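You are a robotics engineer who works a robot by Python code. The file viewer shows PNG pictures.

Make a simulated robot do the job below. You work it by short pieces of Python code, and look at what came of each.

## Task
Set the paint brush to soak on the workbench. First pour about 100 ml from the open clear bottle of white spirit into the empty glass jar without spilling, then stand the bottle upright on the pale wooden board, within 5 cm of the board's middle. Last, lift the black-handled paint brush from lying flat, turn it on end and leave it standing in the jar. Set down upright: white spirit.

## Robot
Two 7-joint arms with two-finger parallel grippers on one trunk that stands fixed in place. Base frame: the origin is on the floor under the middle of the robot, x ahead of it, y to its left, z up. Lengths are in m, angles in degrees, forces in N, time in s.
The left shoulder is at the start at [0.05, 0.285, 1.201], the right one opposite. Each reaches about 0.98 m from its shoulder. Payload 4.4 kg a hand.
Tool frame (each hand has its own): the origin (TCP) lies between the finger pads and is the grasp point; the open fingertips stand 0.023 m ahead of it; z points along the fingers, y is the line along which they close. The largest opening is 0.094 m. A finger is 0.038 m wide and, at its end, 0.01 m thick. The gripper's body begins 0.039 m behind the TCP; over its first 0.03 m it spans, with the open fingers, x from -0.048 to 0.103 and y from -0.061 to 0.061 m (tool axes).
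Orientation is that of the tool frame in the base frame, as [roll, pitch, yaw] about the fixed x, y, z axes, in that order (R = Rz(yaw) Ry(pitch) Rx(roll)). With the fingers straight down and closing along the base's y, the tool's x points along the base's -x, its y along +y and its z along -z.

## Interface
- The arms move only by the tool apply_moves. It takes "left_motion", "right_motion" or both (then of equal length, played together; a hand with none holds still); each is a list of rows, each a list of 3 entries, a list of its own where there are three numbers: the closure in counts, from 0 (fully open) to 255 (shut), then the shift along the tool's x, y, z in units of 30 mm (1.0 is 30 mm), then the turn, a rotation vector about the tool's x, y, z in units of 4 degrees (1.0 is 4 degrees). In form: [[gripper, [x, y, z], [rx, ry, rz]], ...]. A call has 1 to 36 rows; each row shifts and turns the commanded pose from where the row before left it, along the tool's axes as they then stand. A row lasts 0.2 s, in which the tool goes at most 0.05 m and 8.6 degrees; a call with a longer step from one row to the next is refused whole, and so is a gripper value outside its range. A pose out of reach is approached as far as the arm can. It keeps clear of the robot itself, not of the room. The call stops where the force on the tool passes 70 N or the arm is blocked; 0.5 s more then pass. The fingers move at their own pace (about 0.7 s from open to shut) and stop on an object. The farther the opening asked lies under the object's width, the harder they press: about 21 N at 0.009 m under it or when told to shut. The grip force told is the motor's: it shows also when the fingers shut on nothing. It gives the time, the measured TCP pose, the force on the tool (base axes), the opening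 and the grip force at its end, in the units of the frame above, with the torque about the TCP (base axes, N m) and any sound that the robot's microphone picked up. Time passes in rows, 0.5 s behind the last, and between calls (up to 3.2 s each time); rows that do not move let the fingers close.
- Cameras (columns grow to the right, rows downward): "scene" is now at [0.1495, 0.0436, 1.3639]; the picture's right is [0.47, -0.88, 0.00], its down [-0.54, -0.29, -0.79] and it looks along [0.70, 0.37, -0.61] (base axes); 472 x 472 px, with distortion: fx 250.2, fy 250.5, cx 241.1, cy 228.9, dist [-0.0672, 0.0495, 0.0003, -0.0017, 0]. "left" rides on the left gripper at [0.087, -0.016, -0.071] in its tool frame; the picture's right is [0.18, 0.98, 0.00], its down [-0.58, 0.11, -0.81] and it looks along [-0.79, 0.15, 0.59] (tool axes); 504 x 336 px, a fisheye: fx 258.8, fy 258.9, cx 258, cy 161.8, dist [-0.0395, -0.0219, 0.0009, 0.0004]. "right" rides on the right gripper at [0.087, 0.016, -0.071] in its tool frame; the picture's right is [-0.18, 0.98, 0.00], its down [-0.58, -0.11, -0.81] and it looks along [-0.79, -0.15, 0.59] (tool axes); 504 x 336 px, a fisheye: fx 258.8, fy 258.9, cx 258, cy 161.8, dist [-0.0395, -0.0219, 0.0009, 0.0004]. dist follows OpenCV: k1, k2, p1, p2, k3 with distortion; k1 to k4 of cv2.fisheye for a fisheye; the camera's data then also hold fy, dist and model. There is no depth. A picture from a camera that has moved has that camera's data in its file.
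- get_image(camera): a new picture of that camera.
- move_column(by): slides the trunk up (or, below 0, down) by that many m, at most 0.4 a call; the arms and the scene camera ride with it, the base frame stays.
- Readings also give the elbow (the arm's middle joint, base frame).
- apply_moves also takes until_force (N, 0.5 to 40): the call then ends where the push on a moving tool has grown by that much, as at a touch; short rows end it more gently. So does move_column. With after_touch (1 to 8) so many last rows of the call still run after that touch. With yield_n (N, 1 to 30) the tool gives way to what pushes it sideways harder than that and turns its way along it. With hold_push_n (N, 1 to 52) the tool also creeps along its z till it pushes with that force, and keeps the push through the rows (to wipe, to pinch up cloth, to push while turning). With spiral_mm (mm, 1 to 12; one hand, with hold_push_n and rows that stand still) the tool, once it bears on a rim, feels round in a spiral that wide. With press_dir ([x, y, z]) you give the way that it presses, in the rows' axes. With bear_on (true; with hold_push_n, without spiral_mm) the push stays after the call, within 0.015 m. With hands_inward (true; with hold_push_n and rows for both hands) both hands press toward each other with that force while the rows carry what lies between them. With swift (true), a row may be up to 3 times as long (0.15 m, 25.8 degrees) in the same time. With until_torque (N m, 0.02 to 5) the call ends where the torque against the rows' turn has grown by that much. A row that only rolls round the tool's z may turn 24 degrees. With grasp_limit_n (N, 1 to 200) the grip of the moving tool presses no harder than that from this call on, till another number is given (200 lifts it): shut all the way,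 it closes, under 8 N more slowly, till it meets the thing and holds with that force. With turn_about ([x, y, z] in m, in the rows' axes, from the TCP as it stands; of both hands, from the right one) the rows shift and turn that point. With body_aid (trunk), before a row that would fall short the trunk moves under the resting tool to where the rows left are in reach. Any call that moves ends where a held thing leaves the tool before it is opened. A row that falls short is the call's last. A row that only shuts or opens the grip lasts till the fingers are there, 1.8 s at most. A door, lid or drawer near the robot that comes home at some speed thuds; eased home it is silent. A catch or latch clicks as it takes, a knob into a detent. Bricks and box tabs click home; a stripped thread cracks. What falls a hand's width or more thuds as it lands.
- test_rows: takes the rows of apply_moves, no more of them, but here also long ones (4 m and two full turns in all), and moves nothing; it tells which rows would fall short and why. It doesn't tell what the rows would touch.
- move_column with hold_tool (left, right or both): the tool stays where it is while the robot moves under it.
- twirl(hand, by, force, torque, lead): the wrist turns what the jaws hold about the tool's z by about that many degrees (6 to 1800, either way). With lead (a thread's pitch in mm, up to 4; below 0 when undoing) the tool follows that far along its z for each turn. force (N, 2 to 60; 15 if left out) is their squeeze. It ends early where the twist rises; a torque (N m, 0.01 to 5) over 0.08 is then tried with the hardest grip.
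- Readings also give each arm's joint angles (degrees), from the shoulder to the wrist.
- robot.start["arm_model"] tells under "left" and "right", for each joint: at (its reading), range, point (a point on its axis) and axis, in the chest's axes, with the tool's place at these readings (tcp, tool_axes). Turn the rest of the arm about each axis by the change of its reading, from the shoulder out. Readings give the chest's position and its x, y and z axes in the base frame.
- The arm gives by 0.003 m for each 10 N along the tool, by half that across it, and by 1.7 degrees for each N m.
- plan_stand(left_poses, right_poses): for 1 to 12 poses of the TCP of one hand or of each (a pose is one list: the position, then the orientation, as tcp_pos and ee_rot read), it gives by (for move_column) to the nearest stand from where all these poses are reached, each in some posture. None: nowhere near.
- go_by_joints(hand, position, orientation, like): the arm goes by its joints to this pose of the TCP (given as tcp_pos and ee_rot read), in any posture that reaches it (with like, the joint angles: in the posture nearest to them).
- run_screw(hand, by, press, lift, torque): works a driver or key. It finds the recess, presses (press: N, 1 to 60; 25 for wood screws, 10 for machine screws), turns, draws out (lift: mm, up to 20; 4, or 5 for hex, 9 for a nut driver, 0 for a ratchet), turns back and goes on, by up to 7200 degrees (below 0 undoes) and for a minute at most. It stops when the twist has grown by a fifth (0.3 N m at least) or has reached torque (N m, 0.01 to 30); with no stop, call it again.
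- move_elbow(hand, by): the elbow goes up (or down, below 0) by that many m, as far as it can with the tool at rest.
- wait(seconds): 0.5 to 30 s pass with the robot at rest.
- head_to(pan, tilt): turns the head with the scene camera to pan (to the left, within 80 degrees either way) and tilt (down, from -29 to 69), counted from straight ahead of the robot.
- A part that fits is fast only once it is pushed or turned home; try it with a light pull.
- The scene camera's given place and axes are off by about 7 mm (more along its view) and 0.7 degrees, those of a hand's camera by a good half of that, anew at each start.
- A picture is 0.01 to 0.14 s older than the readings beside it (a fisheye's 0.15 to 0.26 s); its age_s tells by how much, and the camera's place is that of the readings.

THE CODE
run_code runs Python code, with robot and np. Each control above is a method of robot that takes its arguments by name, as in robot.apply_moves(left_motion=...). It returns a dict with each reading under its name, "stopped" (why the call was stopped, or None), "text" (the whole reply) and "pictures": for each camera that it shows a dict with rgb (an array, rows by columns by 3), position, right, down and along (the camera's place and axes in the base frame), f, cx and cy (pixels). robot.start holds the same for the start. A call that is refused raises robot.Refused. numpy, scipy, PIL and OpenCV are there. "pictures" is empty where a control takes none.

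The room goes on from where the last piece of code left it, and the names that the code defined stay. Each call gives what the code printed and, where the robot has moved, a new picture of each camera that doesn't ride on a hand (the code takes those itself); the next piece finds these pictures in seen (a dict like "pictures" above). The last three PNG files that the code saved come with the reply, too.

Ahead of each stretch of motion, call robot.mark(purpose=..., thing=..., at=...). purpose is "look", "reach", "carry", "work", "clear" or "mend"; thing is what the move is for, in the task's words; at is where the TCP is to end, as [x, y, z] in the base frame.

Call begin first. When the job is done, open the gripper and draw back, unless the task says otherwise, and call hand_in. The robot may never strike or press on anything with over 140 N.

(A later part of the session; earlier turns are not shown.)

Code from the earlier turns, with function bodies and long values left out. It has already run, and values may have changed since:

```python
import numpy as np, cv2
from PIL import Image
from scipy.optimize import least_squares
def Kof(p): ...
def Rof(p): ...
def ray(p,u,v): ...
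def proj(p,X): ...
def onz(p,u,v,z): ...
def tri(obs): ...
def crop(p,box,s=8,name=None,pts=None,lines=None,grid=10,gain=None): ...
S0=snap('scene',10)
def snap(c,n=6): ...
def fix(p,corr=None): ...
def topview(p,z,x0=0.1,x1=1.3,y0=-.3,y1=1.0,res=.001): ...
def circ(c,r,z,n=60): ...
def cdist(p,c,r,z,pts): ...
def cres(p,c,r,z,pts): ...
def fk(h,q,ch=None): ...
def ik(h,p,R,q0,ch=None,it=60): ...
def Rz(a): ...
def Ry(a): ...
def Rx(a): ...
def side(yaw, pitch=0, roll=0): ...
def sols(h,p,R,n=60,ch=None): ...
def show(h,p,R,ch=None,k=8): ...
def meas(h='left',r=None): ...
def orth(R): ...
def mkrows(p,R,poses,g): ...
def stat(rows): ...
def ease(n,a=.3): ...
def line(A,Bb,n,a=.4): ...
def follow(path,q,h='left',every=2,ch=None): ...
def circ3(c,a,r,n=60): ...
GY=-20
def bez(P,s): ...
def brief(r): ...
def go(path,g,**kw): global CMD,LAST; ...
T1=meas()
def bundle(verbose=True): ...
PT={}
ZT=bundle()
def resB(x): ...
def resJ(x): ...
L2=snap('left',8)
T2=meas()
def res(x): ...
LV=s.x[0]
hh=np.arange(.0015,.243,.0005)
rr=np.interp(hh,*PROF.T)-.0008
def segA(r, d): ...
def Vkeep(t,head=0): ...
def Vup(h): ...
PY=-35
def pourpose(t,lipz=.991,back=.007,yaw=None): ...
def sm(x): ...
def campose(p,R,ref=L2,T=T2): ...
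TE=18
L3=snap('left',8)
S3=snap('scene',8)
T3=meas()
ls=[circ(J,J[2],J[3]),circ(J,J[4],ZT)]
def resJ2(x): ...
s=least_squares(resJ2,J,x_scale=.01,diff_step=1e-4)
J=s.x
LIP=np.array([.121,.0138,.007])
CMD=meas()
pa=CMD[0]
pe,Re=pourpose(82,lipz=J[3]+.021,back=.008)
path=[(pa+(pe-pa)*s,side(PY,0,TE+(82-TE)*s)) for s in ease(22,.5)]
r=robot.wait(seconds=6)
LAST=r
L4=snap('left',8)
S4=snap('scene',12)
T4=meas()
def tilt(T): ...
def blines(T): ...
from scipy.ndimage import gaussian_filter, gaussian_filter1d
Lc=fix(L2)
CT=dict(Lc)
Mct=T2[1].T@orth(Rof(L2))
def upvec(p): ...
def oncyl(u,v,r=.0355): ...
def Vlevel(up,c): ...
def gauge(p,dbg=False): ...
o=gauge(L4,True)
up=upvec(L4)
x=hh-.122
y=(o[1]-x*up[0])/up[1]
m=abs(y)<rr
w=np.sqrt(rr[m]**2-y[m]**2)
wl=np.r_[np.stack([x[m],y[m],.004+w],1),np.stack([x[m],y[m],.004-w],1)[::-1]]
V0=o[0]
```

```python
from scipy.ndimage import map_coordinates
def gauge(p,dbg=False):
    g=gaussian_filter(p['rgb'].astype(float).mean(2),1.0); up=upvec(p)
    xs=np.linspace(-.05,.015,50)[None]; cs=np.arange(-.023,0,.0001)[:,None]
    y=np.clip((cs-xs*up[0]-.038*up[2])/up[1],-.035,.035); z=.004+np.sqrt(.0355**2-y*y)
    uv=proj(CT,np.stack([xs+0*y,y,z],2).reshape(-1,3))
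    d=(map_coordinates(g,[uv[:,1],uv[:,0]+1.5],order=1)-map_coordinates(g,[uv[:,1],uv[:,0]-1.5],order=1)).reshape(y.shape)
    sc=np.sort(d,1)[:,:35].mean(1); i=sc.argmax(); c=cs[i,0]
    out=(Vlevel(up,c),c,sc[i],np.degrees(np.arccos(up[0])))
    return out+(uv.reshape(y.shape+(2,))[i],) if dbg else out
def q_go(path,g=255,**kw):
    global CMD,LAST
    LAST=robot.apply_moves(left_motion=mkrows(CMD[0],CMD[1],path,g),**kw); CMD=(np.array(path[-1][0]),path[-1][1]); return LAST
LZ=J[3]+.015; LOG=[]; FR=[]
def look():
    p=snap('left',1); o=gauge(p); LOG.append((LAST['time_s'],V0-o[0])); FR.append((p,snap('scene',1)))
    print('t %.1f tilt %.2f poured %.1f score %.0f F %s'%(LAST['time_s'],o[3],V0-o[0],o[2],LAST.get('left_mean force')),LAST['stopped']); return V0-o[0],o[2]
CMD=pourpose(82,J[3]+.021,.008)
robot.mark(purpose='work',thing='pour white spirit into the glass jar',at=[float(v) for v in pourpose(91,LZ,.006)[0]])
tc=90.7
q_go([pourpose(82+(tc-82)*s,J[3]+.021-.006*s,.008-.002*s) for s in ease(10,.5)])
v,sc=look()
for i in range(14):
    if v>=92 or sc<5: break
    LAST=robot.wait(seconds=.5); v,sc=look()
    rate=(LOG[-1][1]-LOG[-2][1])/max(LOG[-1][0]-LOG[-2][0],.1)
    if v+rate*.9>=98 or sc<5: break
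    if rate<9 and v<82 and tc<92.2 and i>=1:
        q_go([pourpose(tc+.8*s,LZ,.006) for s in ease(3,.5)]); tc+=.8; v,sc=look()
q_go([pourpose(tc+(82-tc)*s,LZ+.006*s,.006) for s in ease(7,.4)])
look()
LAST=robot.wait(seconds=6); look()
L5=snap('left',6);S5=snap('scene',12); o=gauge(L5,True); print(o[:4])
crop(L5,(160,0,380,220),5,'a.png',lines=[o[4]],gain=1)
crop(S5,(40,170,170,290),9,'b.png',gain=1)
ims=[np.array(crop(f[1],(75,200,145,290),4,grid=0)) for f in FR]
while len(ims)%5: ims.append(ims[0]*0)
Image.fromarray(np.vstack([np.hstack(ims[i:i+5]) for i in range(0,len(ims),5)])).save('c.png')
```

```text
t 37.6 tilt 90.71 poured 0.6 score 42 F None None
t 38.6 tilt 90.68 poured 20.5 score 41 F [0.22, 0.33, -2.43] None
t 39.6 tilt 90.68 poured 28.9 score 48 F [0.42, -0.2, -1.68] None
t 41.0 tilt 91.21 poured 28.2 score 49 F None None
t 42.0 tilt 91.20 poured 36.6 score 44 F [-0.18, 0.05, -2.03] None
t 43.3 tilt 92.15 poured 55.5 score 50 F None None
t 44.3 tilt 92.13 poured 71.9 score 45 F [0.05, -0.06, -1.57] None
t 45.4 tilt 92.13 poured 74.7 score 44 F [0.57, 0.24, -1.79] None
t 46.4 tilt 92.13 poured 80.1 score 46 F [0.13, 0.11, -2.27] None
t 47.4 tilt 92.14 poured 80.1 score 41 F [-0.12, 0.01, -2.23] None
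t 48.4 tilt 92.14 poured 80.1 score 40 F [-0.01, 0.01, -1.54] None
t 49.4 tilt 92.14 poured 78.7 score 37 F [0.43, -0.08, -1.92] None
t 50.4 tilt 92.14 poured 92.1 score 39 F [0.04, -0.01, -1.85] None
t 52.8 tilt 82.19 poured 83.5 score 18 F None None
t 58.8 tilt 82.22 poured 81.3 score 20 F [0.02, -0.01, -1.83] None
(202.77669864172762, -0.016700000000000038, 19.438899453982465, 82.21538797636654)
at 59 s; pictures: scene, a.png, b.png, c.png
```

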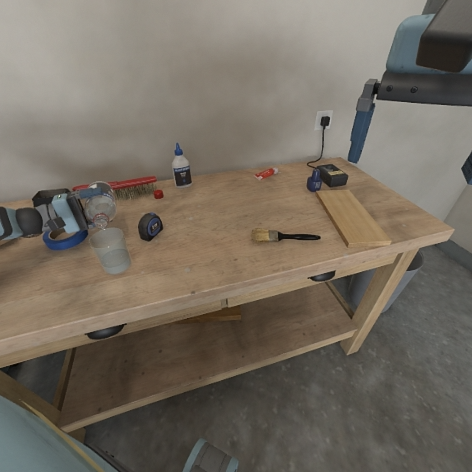

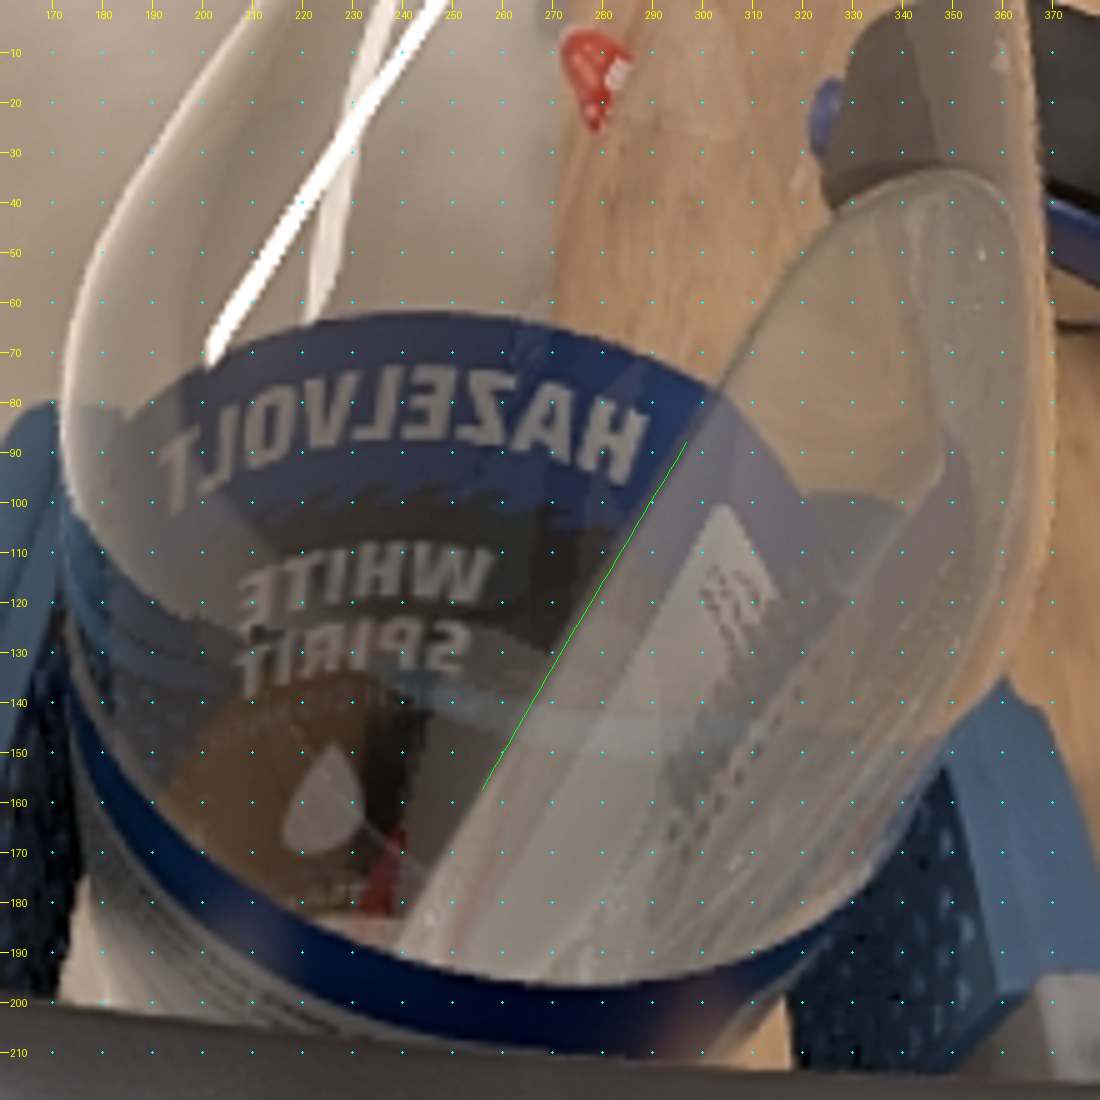

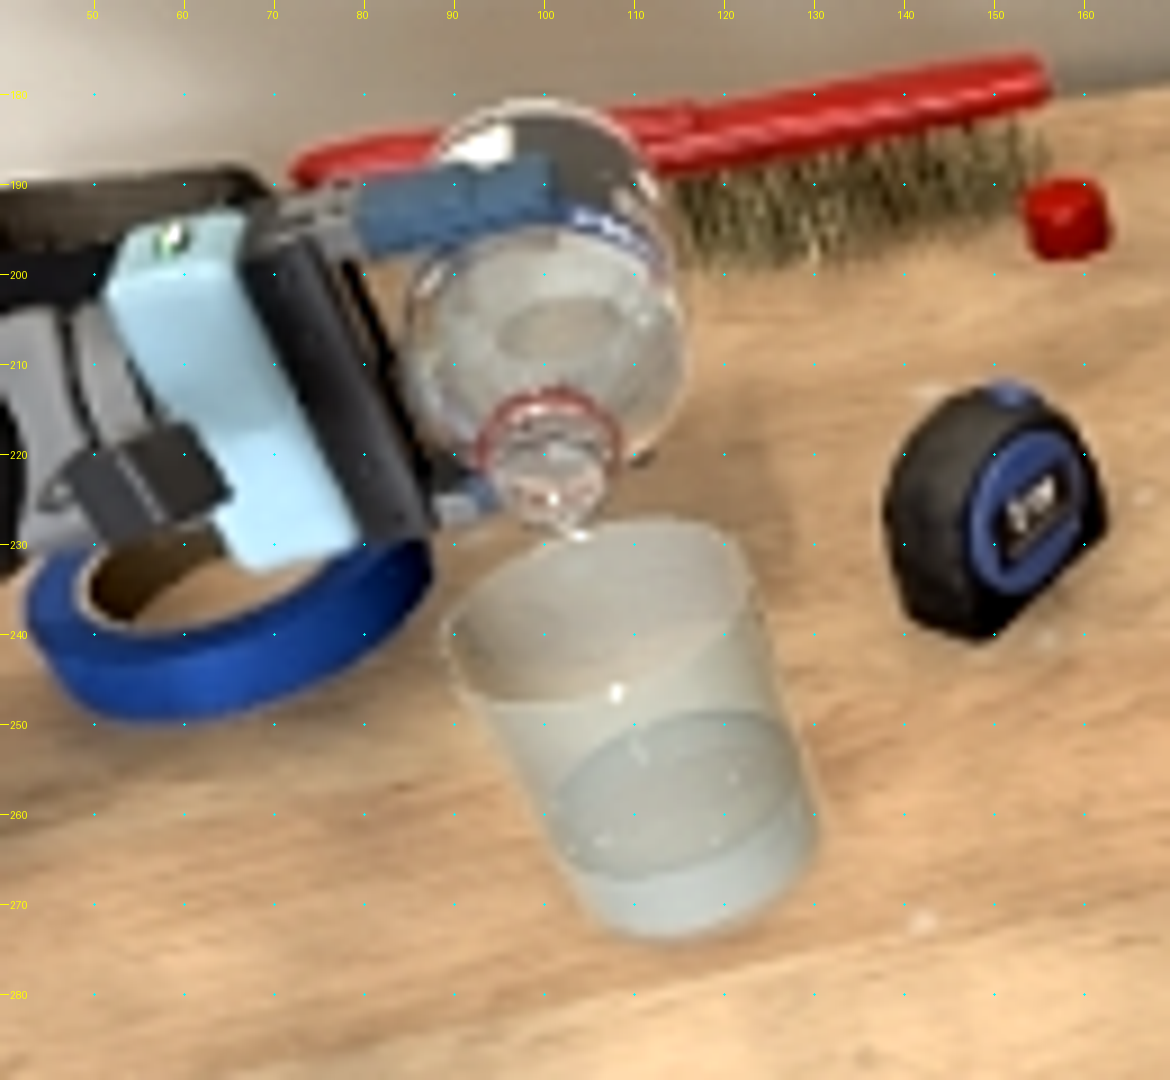

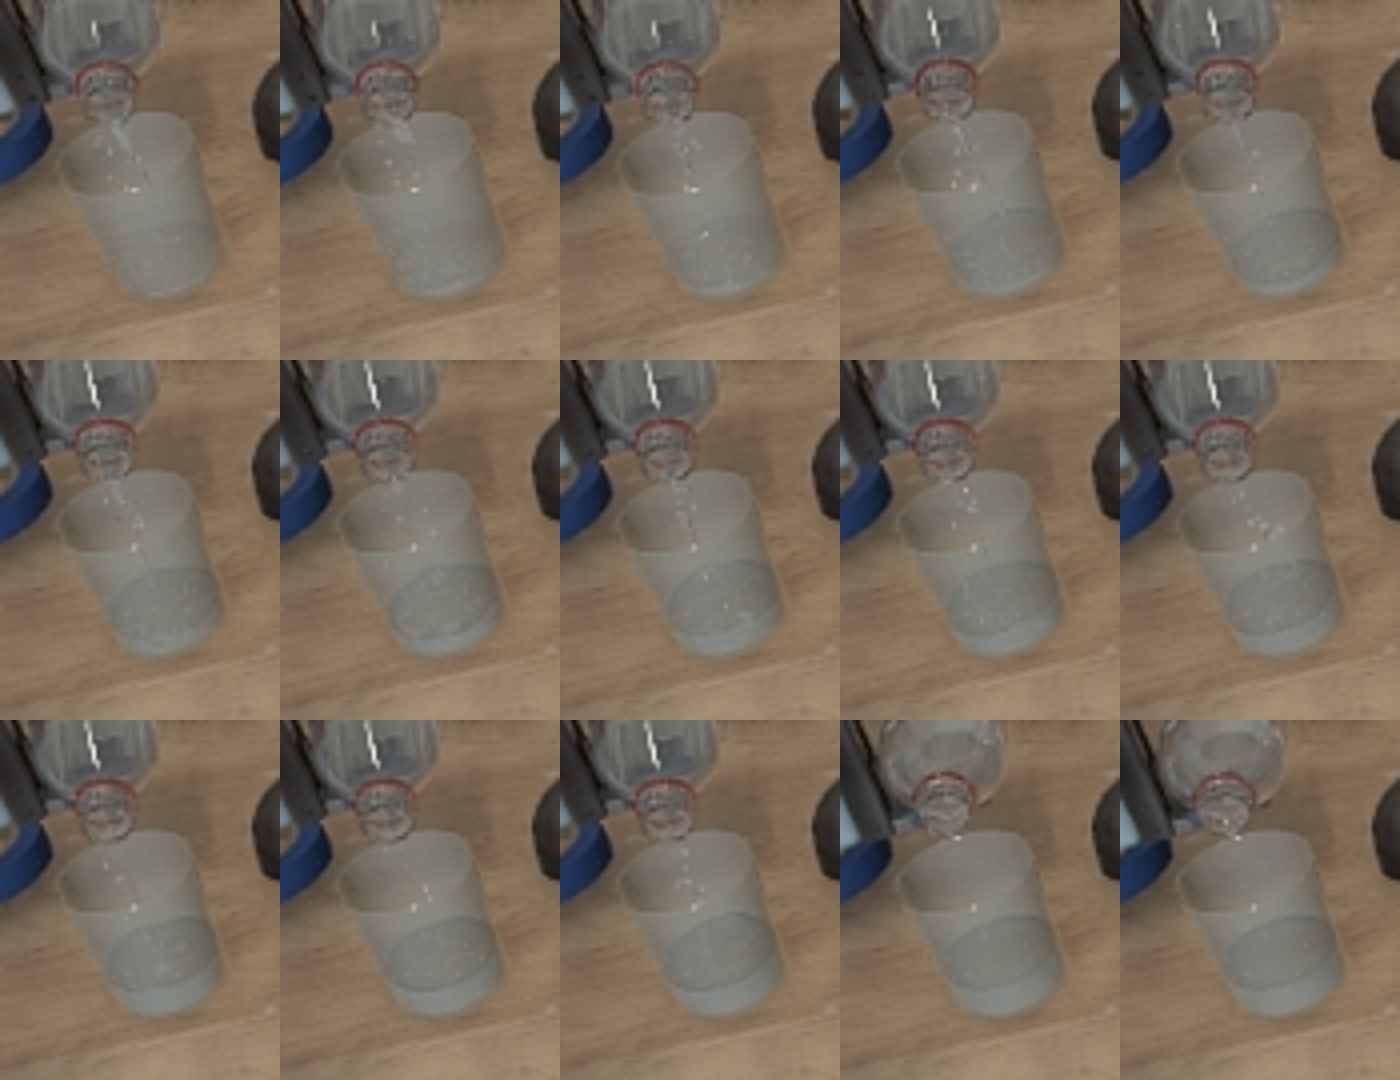

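```python
Js=least_squares(resJ,J,x_scale=.01,diff_step=1e-4).x; print(Js)
def lev(S,pts,c):
    s=least_squares(lambda x:cres(S,c,x[0],x[1],pts),[.033,ZT+.03],x_scale=.01,diff_step=1e-4); return s.x[0],s.x[1]-ZT,np.round(s.fun,1)
print('level',lev(S5,[(101,260),(104,254.5),(111,250),(120,248.5),(126,250.5),(128,255),(124,262),(117,265.8),(109,267.3),(103,265)],Js))
print('floor L3',lev(L3,[(396,213.3),(405,216),(413,222.5),(418.5,231),(420.5,242),(419,252),(415,259)],J))
s=least_squares(lambda x:cres(L3,x[:2],x[2],J[3],[(391,183),(400,169),(419,161.7),(440,166.5),(455,180),(463,196),(465.7,213),(461,231),(450,244.5),(435,249.7),(420,248),(408,241)]),J[:3],x_scale=.01,diff_step=1e-4); Jl=s.x; print(Jl)
print('floor L3',lev(L3,[(396,213.3),(405,216),(413,222.5),(418.5,231),(420.5,242),(419,252),(415,259)],Jl))
print('floor S',lev(S4,[(110,258.5),(116,256.3),(123,255.5),(129.5,260),(112,273.5),(105,268)],Js))
a=np.array(crop(S4,(80,215,145,285),10,gain=1));b=np.array(crop(S5,(80,215,145,285),10,gain=1))
Image.fromarray(np.hstack([a,b])).save('a.png')
ims=[np.array(crop(f[0],(220,20,380,200),3,lines=[gauge(f[0],True)[4]],grid=0,gain=1)) for f in FR[7:13]]
Image.fromarray(np.vstack([np.hstack(ims[:3]),np.hstack(ims[3:])])).save('b.png')
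```

```text
[0.3918 0.552  0.0384 0.9759 0.0335]
level (0.03394629237512028, 0.02914063573428083, array([ 0.1, -0.3, -0.3, -0. ,  0.2,  0.2, -0.3, -0.2, -0.2,  0.4]))
floor L3 (0.03172628359830952, 0.012237397409829653, array([-0.6, -0.3,  0.3,  0.2,  0.3,  0. ,  0.1]))
[0.3952 0.5528 0.0396]
floor L3 (0.03217990705458505, 0.011399442505458435, array([-0.4, -0.2,  0.2,  0.1,  0.2, -0.1,  0.1]))
floor S (0.03214336560310345, 0.006716614385360975, array([-0.7, -0. ,  0.2,  0.5, -0.6,  0.2]))
at 59 s; pictures: a.png, b.png
```

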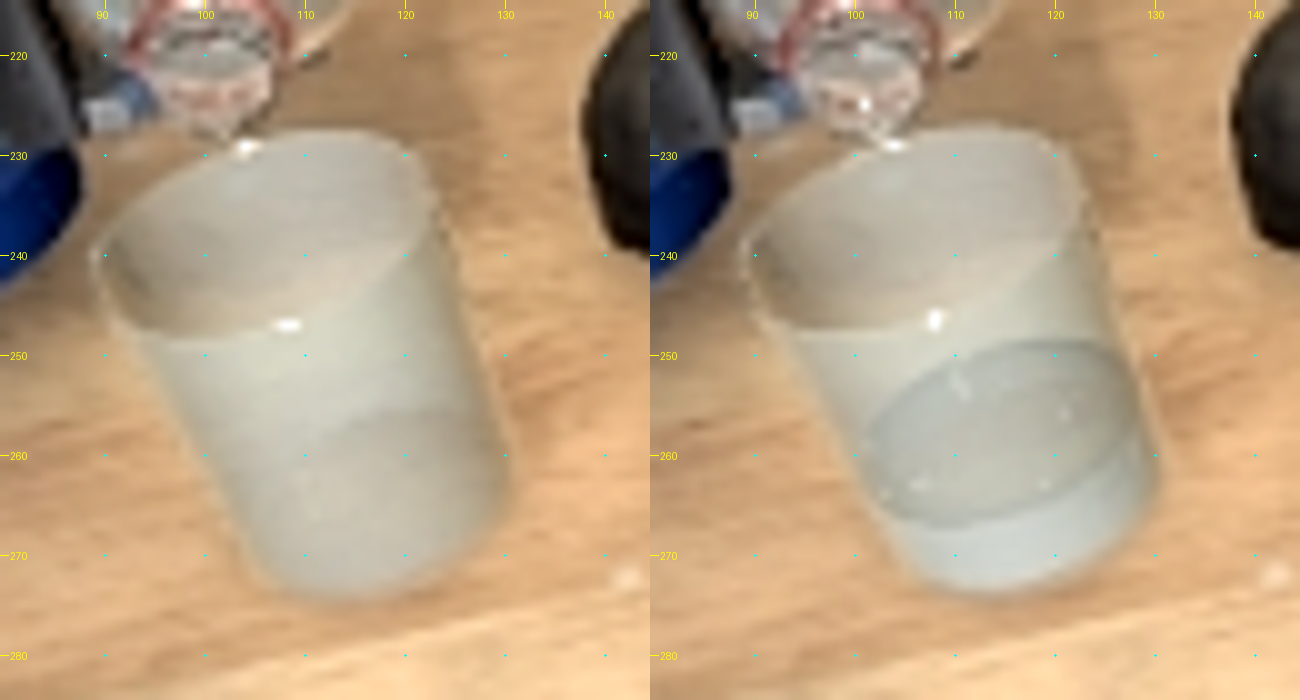

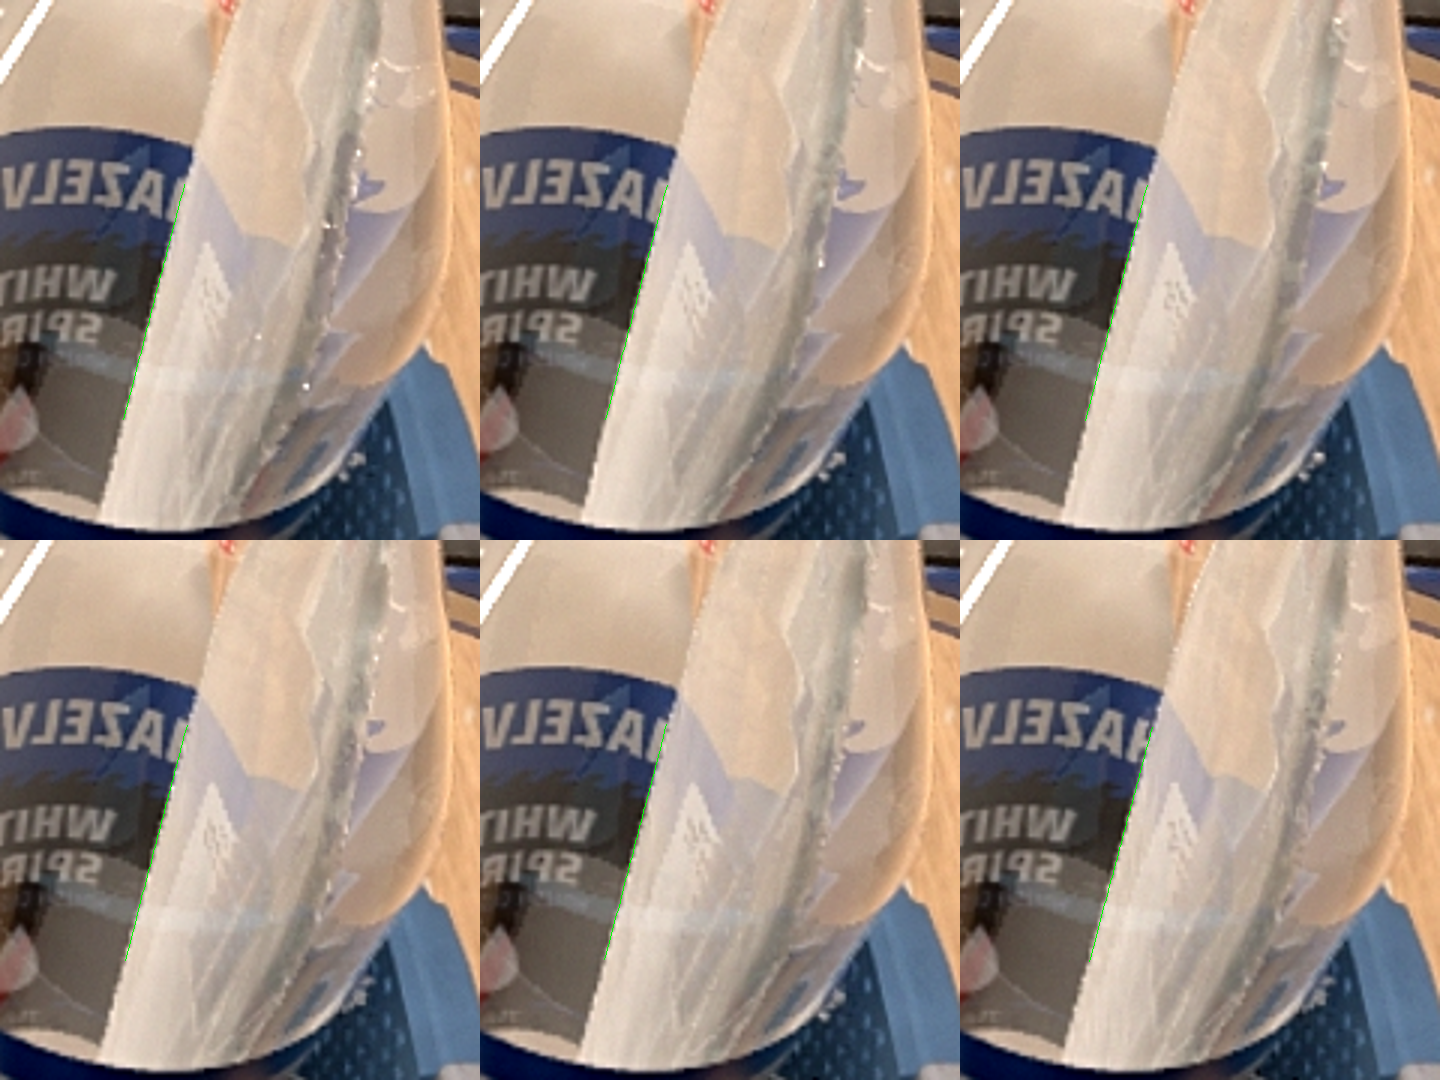

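```python
robot.mark(purpose='work',thing='pour white spirit into the glass jar',at=[float(v) for v in pourpose(93.1,LZ,.006)[0]])
tc=93.05; FR=[]
q_go([pourpose(82+(tc-82)*s,LZ+.006*(1-s),.006) for s in ease(11,.5)]); look()
for i in range(3):
    LAST=robot.wait(seconds=1); v,sc=look()
    if v>115: 
        q_go([pourpose(tc+(84-tc)*s,LZ+.006*s,.006) for s in ease(7,.4)]); tc=84; break
S6=snap('scene',4); L6=snap('left',1); print(V0-gauge(L6)[0])
ls=[circ(Js,.0343,ZT+.0067+.0288)]
a=np.array(crop(S6,(80,215,145,285),10,gain=1));b=np.array(crop(S6,(80,215,145,285),10,gain=1,lines=[proj(fix(S6),l) for l in ls]))
Image.fromarray(np.hstack([a,b])).save('a.png')
```

```text
t 61.1 tilt 92.81 poured 104.1 score 53 F None None
t 62.7 tilt 92.80 poured 93.6 score 33 F [-0.02, 0.08, -1.79] None
t 64.2 tilt 92.81 poured 105.4 score 46 F [0.13, -0.02, -1.79] None
t 65.7 tilt 92.81 poured 111.9 score 43 F [-0.04, -0.2, -1.49] None
111.92278238620568
at 67 s; pictures: scene, a.png
```

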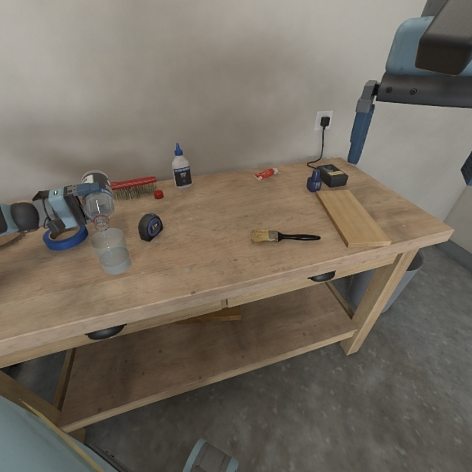

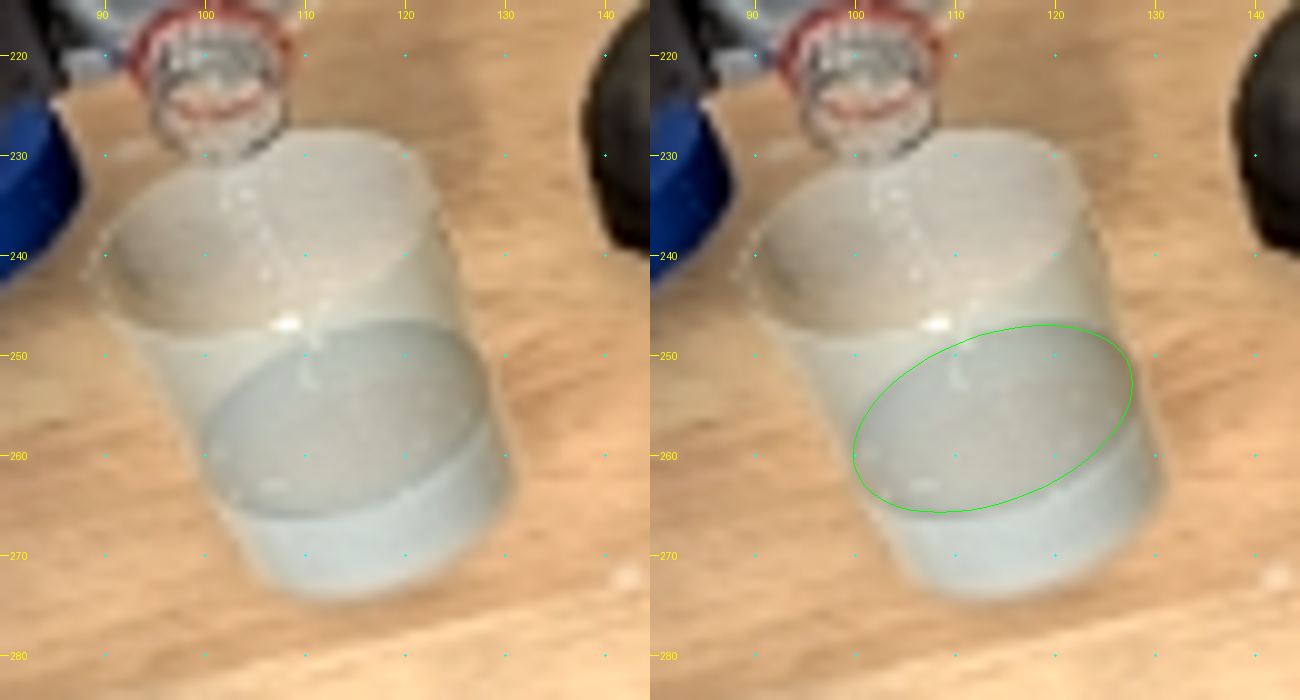

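```python
BM=np.mean([PT['b1low'],PT['b2'],PT['b3'],PT['b4']],0); BM[2]=ZT+.018; print(BM)
RB=side(-33); pB=np.array([BM[0],BM[1],T2[0][2]+.018])-.004*RB[:,2]
pa=CMD[0]
# tip back about the lip, then rise and swing upright toward the board
robot.mark(purpose='work',thing='end the pour of white spirit',at=[float(v) for v in pourpose(78,LZ+.02,.006)[0]])
q_go([pourpose(tc+(78-tc)*s,LZ+.02*s*s,.006) for s in ease(7,.4)]); look()
pa=CMD[0]; pe=pB+[0,0,.02]
n=34; ss=ease(n,.4); tt=(np.arange(n)+1)/n
path=[(bez([pa,pa+[.02,.0,.17],pe+[-.16,.2,.10],pe],s),side(PY+(-33-PY)*s,0,78*(1-sm(t/.6)))) for s,t in zip(ss,tt)]
for p,R in path[1::3]: print('tcp',np.round(p,3),'shoulder',np.round(p+R@[.045,.036,.005],3),'low',np.round(p+R@[-.123,.037,.004],3),'rail',np.round(p+R@[0.02,.061,-.06],3))
follow(path,LAST['left_joint angles'],every=6)
rows=mkrows(*CMD,path,255); print(stat(rows),robot.test_rows(left_motion=rows)['text'])
S7=snap('scene',10)
a=np.array(crop(S7,(80,215,145,285),10,gain=1));b=np.array(crop(S7,(80,215,145,285),10,gain=1,lines=[proj(fix(S7),l) for l in ls]))
Image.fromarray(np.hstack([a,b])).save('a.png')
```

```text
[0.903  0.0481 0.8953]
t 69.0 tilt 77.85 poured 100.8 score 12 F None None
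tcp [0.463 0.661 1.003] shoulder [0.437 0.615 0.979] low [0.529 0.749 0.937] rail [0.394 0.667 0.949]
tcp [0.468 0.657 1.026] shoulder [0.44  0.608 1.011] low [0.527 0.735 0.943] rail [0.394 0.656 0.978]
tcp [0.484 0.638 1.059] shoulder [0.456 0.588 1.059] low [0.529 0.696 0.954] rail [0.404 0.628 1.024]
tcp [0.517 0.592 1.091] shoulder [0.49  0.544 1.108] low [0.543 0.622 0.969] rail [0.433 0.576 1.073]
tcp [0.567 0.52  1.112] shoulder [0.544 0.477 1.144] low [0.573 0.521 0.984] rail [0.482 0.501 1.112]
tcp [0.628 0.431 1.12 ] shoulder [0.61  0.394 1.161] low [0.618 0.408 0.994] rail [0.544 0.412 1.134]
tcp [0.696 0.332 1.115] shoulder [0.68  0.299 1.16 ] low [0.679 0.299 0.992] rail [0.612 0.315 1.135]
tcp [0.765 0.232 1.099] shoulder [0.749 0.2   1.144] low [0.748 0.199 0.976] rail [0.681 0.215 1.119]
tcp [0.826 0.147 1.077] shoulder [0.811 0.114 1.122] low [0.809 0.114 0.954] rail [0.743 0.129 1.097]
tcp [0.871 0.087 1.056] shoulder [0.855 0.054 1.101] low [0.854 0.054 0.933] rail [0.787 0.069 1.076]
tcp [0.895 0.056 1.042] shoulder [0.88  0.023 1.087] low [0.878 0.023 0.919] rail [0.812 0.038 1.062]
5 [0.472 0.653 1.037] [  80.  102. -105.   98. -154.  -45.   -9.] 0.0002 el [-0.02  0.7   1.21] wr [0.34 0.75 1.04]
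11 [0.533 0.571 1.1  ] [  78.   97.  -93.  106. -153.  -29.   28.] 0.0 el [0.02 0.7  1.21] wr [0.4  0.66 1.1 ]
17 [0.65  0.398 1.12 ] [  68.   75.  -75.  108. -115.   -5.   14.] 0.0001 el [0.17 0.69 1.16] wr [0.52 0.49 1.12]
23 [0.787 0.202 1.092] [  49.   33.  -42.   89. -133.   18.    7.] 0.0 el [0.33 0.5  0.98] wr [0.65 0.29 1.09]
29 [0.881 0.074 1.05 ] [  58.   14.  -50.   62. -135.   10.    3.] 0.0 el [0.41 0.37 1.  ] wr [0.75 0.16 1.05]
33 [0.9   0.05  1.039] [  62.   10.  -54.   54. -132.    5.    2.] 0.0 el [0.42 0.34 1.01] wr [0.76 0.14 1.04]
(34, 0.0412, 5.73) every row is in reach
at 69 s; pictures: scene, a.png
```

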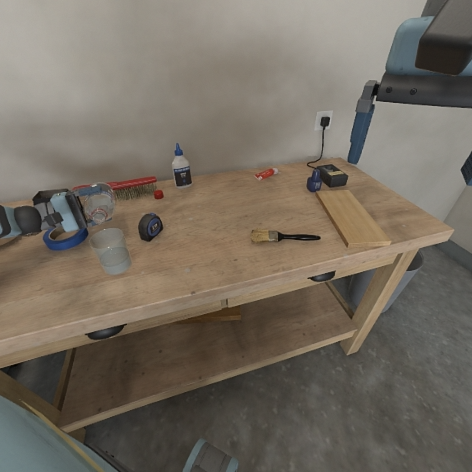

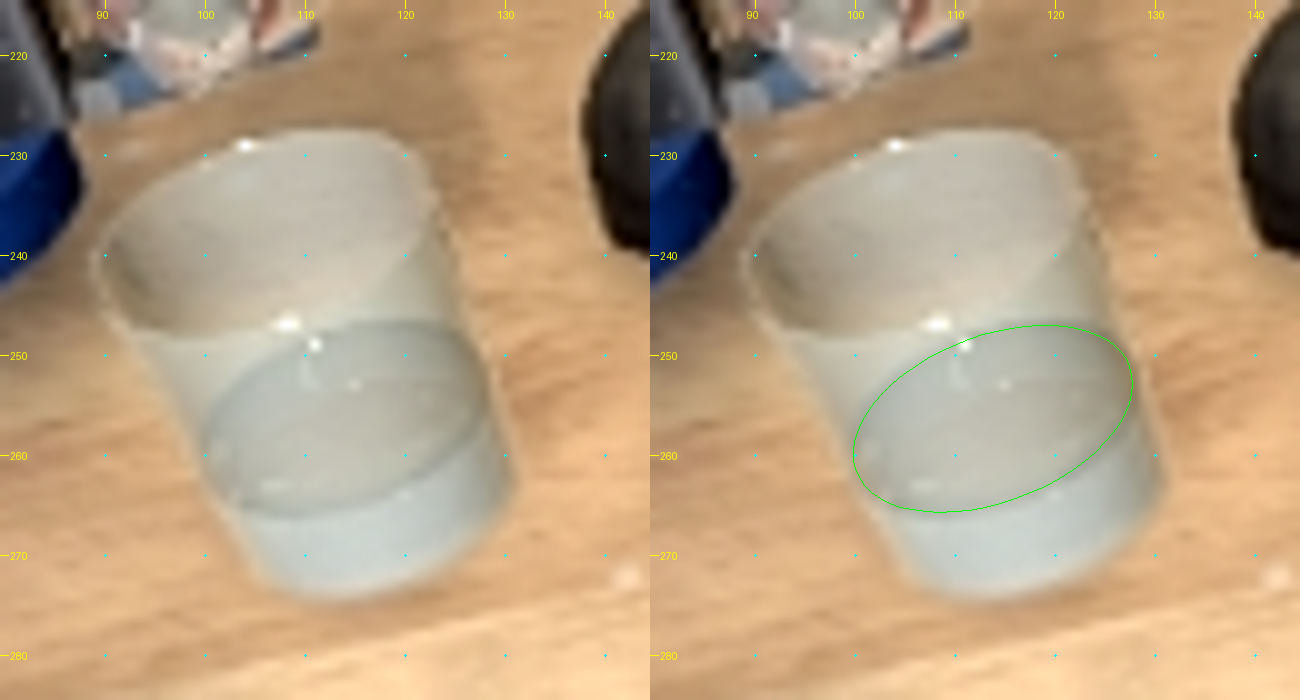

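```python
print('check'); follow(line(T1,T2,8),[66.9,91.6,-89.5,97.6,-124.3,-26.0,29.1],every=8)
def carry(yend,zmid=.17,z2=.10,y0=0,y1=1,n=34):
    RB=side(yend); pB=np.array([BM[0],BM[1],T2[0][2]+.018])-.004*RB[:,2]; pe=pB+[0,0,.02]
    ss=ease(n,.4); tt=(np.arange(n)+1)/n
    return [(bez([pa,pa+[.02,.0,zmid],pe+[-.16,.2,z2],pe],s),side(PY+(yend-PY)*sm((t-y0)/(y1-y0)),0,78*(1-sm(t/.6)))) for s,t in zip(ss,tt)]
for args in [(-10,.17,.05,0,.5),(-10,.17,.05,0.1,.7),(-20,.17,.05,0,.4)]:
    print(args); follow(carry(*args),LAST['left_joint angles'],every=3)
```

```text
check
7 [0.656 0.602 1.001] [  66.   79.  -90.   87. -120.  -26.   24.] 0.0 el [0.14 0.69 1.16] wr [0.5  0.66 1.  ]
(-10, 0.17, 0.05, 0, 0.5)
2 [0.464 0.661 1.009] [  82.  102. -111.   97. -150.  -46.  -26.] 0.0001 el [-0.02  0.7   1.2 ] wr [0.33 0.75 1.01]
5 [0.472 0.653 1.036] [  82.  104. -107.  102. -146.  -38.  -15.] 0.0 el [-0.03  0.7   1.21] wr [0.33 0.73 1.04]
8 [0.493 0.626 1.067] [  84.  104. -105.  108. -136.  -26.   -8.] 0.0 el [-0.03  0.7   1.2 ] wr [0.34 0.68 1.07]
11 [0.532 0.571 1.091] [ 102.  100. -116.  115.  -95.  -13.  -32.] 0.0001 el [-0.    0.7   1.18] wr [0.38 0.61 1.09]
14 [0.587 0.491 1.101] [ 100.   88. -115.  118.  -40.  -24.  -68.] 0.0001 el [0.08 0.7  1.2 ] wr [0.43 0.52 1.1 ]
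17 [0.65  0.398 1.099] [  98.   71. -115.  115.  -28.  -37.  -65.] 0.0 el [0.2  0.68 1.21] wr [0.49 0.43 1.1 ]
20 [0.719 0.297 1.088] [  96.   54. -113.  106.  -22.  -46.  -63.] 0.0 el [0.31 0.61 1.22] wr [0.56 0.33 1.09]
23 [0.786 0.2   1.072] [  93.   37. -111.   93.  -18.  -48.  -63.] 0.0 el [0.39 0.52 1.21] wr [0.63 0.23 1.07]
26 [0.843 0.122 1.056] [  90.   24. -110.   78.  -16.  -47.  -62.] 0.0 el [0.44 0.44 1.19] wr [0.68 0.15 1.06]
29 [0.881 0.072 1.045] [  87.   15. -109.   65.  -16.  -43.  -61.] 0.0 el [0.46 0.37 1.17] wr [0.72 0.1  1.04]
32 [0.898 0.05  1.039] [  86.   10. -109.   58.  -16.  -41.  -60.] 0.0001 el [0.46 0.34 1.17] wr [0.74 0.08 1.04]
33 [0.899 0.049 1.039] [  86.   10. -109.   57.  -16.  -41.  -60.] 0.0 el [0.46 0.34 1.17] wr [0.74 0.08 1.04]
(-10, 0.17, 0.05, 0.1, 0.7)
2 [0.464 0.661 1.009] [  81.  101. -110.   96. -152.  -48.  -24.] 0.0001 el [-0.02  0.7   1.2 ] wr [0.33 0.75 1.01]
5 [0.472 0.653 1.036] [  80.  102. -106.   98. -153.  -44.  -10.] 0.0 el [-0.02  0.7   1.21] wr [0.34 0.74 1.04]
8 [0.493 0.626 1.067] [  80.  102. -101.  104. -150.  -35.    6.] 0.0 el [-0.02  0.7   1.21] wr [0.35 0.71 1.07]
11 [0.532 0.571 1.091] [  83.   98. -100.  110. -135.  -20.   10.] 0.0001 el [0.01 0.7  1.2 ] wr [0.39 0.64 1.09]
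14 [0.587 0.491 1.101] [  93.   89. -108.  115.  -69.  -15.  -40.] 0.0 el [0.08 0.7  1.2 ] wr [0.43 0.55 1.1 ]
17 [0.65  0.398 1.099] [  94.   73. -110.  114.  -33.  -30.  -62.] 0.0001 el [0.19 0.68 1.2 ] wr [0.49 0.44 1.1 ]
20 [0.719 0.297 1.088] [  93.   55. -110.  106.  -22.  -43.  -64.] 0.0 el [0.31 0.62 1.21] wr [0.56 0.33 1.09]
23 [0.786 0.2   1.072] [  91.   38. -109.   93.  -18.  -48.  -65.] 0.0 el [0.39 0.53 1.2 ] wr [0.63 0.23 1.07]
26 [0.843 0.122 1.056] [  88.   25. -108.   78.  -16.  -46.  -64.] 0.0 el [0.44 0.44 1.18] wr [0.68 0.15 1.06]
29 [0.881 0.072 1.045] [  86.   15. -107.   65.  -16.  -43.  -63.] 0.0 el [0.46 0.38 1.17] wr [0.72 0.1  1.04]
32 [0.898 0.05  1.039] [  85.   11. -107.   58.  -17.  -40.  -62.] 0.0001 el [0.46 0.34 1.16] wr [0.74 0.08 1.04]
33 [0.899 0.049 1.039] [  85.   10. -107.   57.  -17.  -40.  -62.] 0.0 el [0.46 0.34 1.16] wr [0.74 0.08 1.04]
(-20, 0.17, 0.05, 0, 0.4)
2 [0.464 0.661 1.009] [  82.  102. -111.   97. -150.  -46.  -26.] 0.0001 el [-0.02  0.7   1.2 ] wr [0.33 0.75 1.01]
5 [0.472 0.653 1.036] [  81.  104. -107.  101. -148.  -39.  -14.] 0.0 el [-0.03  0.7   1.21] wr [0.33 0.73 1.04]
8 [0.493 0.626 1.067] [  82.  103. -103.  107. -141.  -28.   -3.] 0.0 el [-0.03  0.7   1.21] wr [0.35 0.69 1.07]
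11 [0.532 0.571 1.091] [  90.   99. -106.  112. -120.  -16.   -6.] 0.0001 el [0.  0.7 1.2] wr [0.38 0.63 1.09]
14 [0.587 0.491 1.101] [  97.   89. -112.  115.  -69.  -15.  -40.] 0.0001 el [0.08 0.7  1.2 ] wr [0.43 0.55 1.1 ]
17 [0.65  0.398 1.099] [  97.   73. -113.  112.  -42.  -25.  -52.] 0.0 el [0.19 0.68 1.21] wr [0.5  0.45 1.1 ]
20 [0.719 0.298 1.088] [  96.   56. -113.  104.  -33.  -34.  -54.] 0.0 el [0.3  0.62 1.22] wr [0.57 0.35 1.09]
23 [0.786 0.201 1.072] [  93.   39. -112.   92.  -28.  -37.  -54.] 0.0 el [0.39 0.54 1.21] wr [0.63 0.26 1.07]
26 [0.843 0.123 1.056] [  90.   26. -111.   77.  -26.  -36.  -53.] 0.0 el [0.43 0.45 1.19] wr [0.69 0.18 1.06]
29 [0.881 0.073 1.045] [  88.   17. -110.   65.  -27.  -33.  -52.] 0.0 el [0.46 0.39 1.18] wr [0.73 0.13 1.04]
32 [0.898 0.051 1.039] [  86.   13. -109.   58.  -28.  -31.  -50.] 0.0001 el [0.46 0.36 1.17] wr [0.75 0.11 1.04]
33 [0.899 0.049 1.039] [  86.   12. -109.   57.  -28.  -31.  -50.] 0.0 el [0.46 0.36 1.17] wr [0.75 0.1  1.04]
at 69 s; pictures: none, as the robot has not moved
```

```python
path=carry(-12,.17,.06,0,.5); RB=side(-12); pB=np.array([BM[0],BM[1],T2[0][2]+.018])-.004*RB[:,2]
rows=mkrows(*CMD,path,255); t=robot.test_rows(left_motion=rows)['text']; print(stat(rows),t)
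assert 'every row' in t
robot.mark(purpose='carry',thing='bottle of white spirit, to the pale wooden board',at=[float(v) for v in pB])
r=go(path,255)
L8=snap('left',6);S8=snap('scene',8);R8=snap('right',6); T8=meas()
c=T8[0]+.004*T8[1][:,2]
ls=[circ(BM,.037,BM[2]),np.array([PT['b1low']+[0,0,.018],PT['b2'],PT['b3'],PT['b4'],PT['b1low']+[0,0,.018]])]
crop(L8,(0,0,504,336),3,'a.png',grid=20,lines=[proj(fix(L8),circ(c,.036,T8[0][2]-(T2[0][2]-LV)-.0246))])
crop(S8,(280,110,420,260),7,'b.png',lines=[proj(fix(S8),l) for l in ls])
crop(R8,(220,60,400,220),6,'c.png',lines=[proj(fix(R8),l) for l in ls])
```

```text
(34, 0.0412, 6.04) every row is in reach
(34, 0.0412, 6.04)
{'stopped': None, 'time_s': 76.1, 'left_tcp_pos': [0.9014, 0.0515, 1.0421], 'left_ee_rot': [-60.9, -89.5, -130.9], 'left_contact_force': [0.1, -1.0, -1.2], 'left_torque': [0.02, 0.02, 0.0], 'left_grip_width': 0.0702, 'left_grasp_force': 20.1, 'left_joint angles': [86.4, 10.7, -109.5, 57.4, -17.6, -38.6, -58.9], 'left_elbow': [0.4653, 0.3429, 1.1696], "left joints allow a turn about the tool's z of": [140.0, -280.0], 'chest position': [0.0003, 0.0004, 1.2016]}
err mm [2.3 2.6 3.3] deg [ 0.38 -0.33  0.2 ]
at 76 s; pictures: scene, a.png, b.png, c.png
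```

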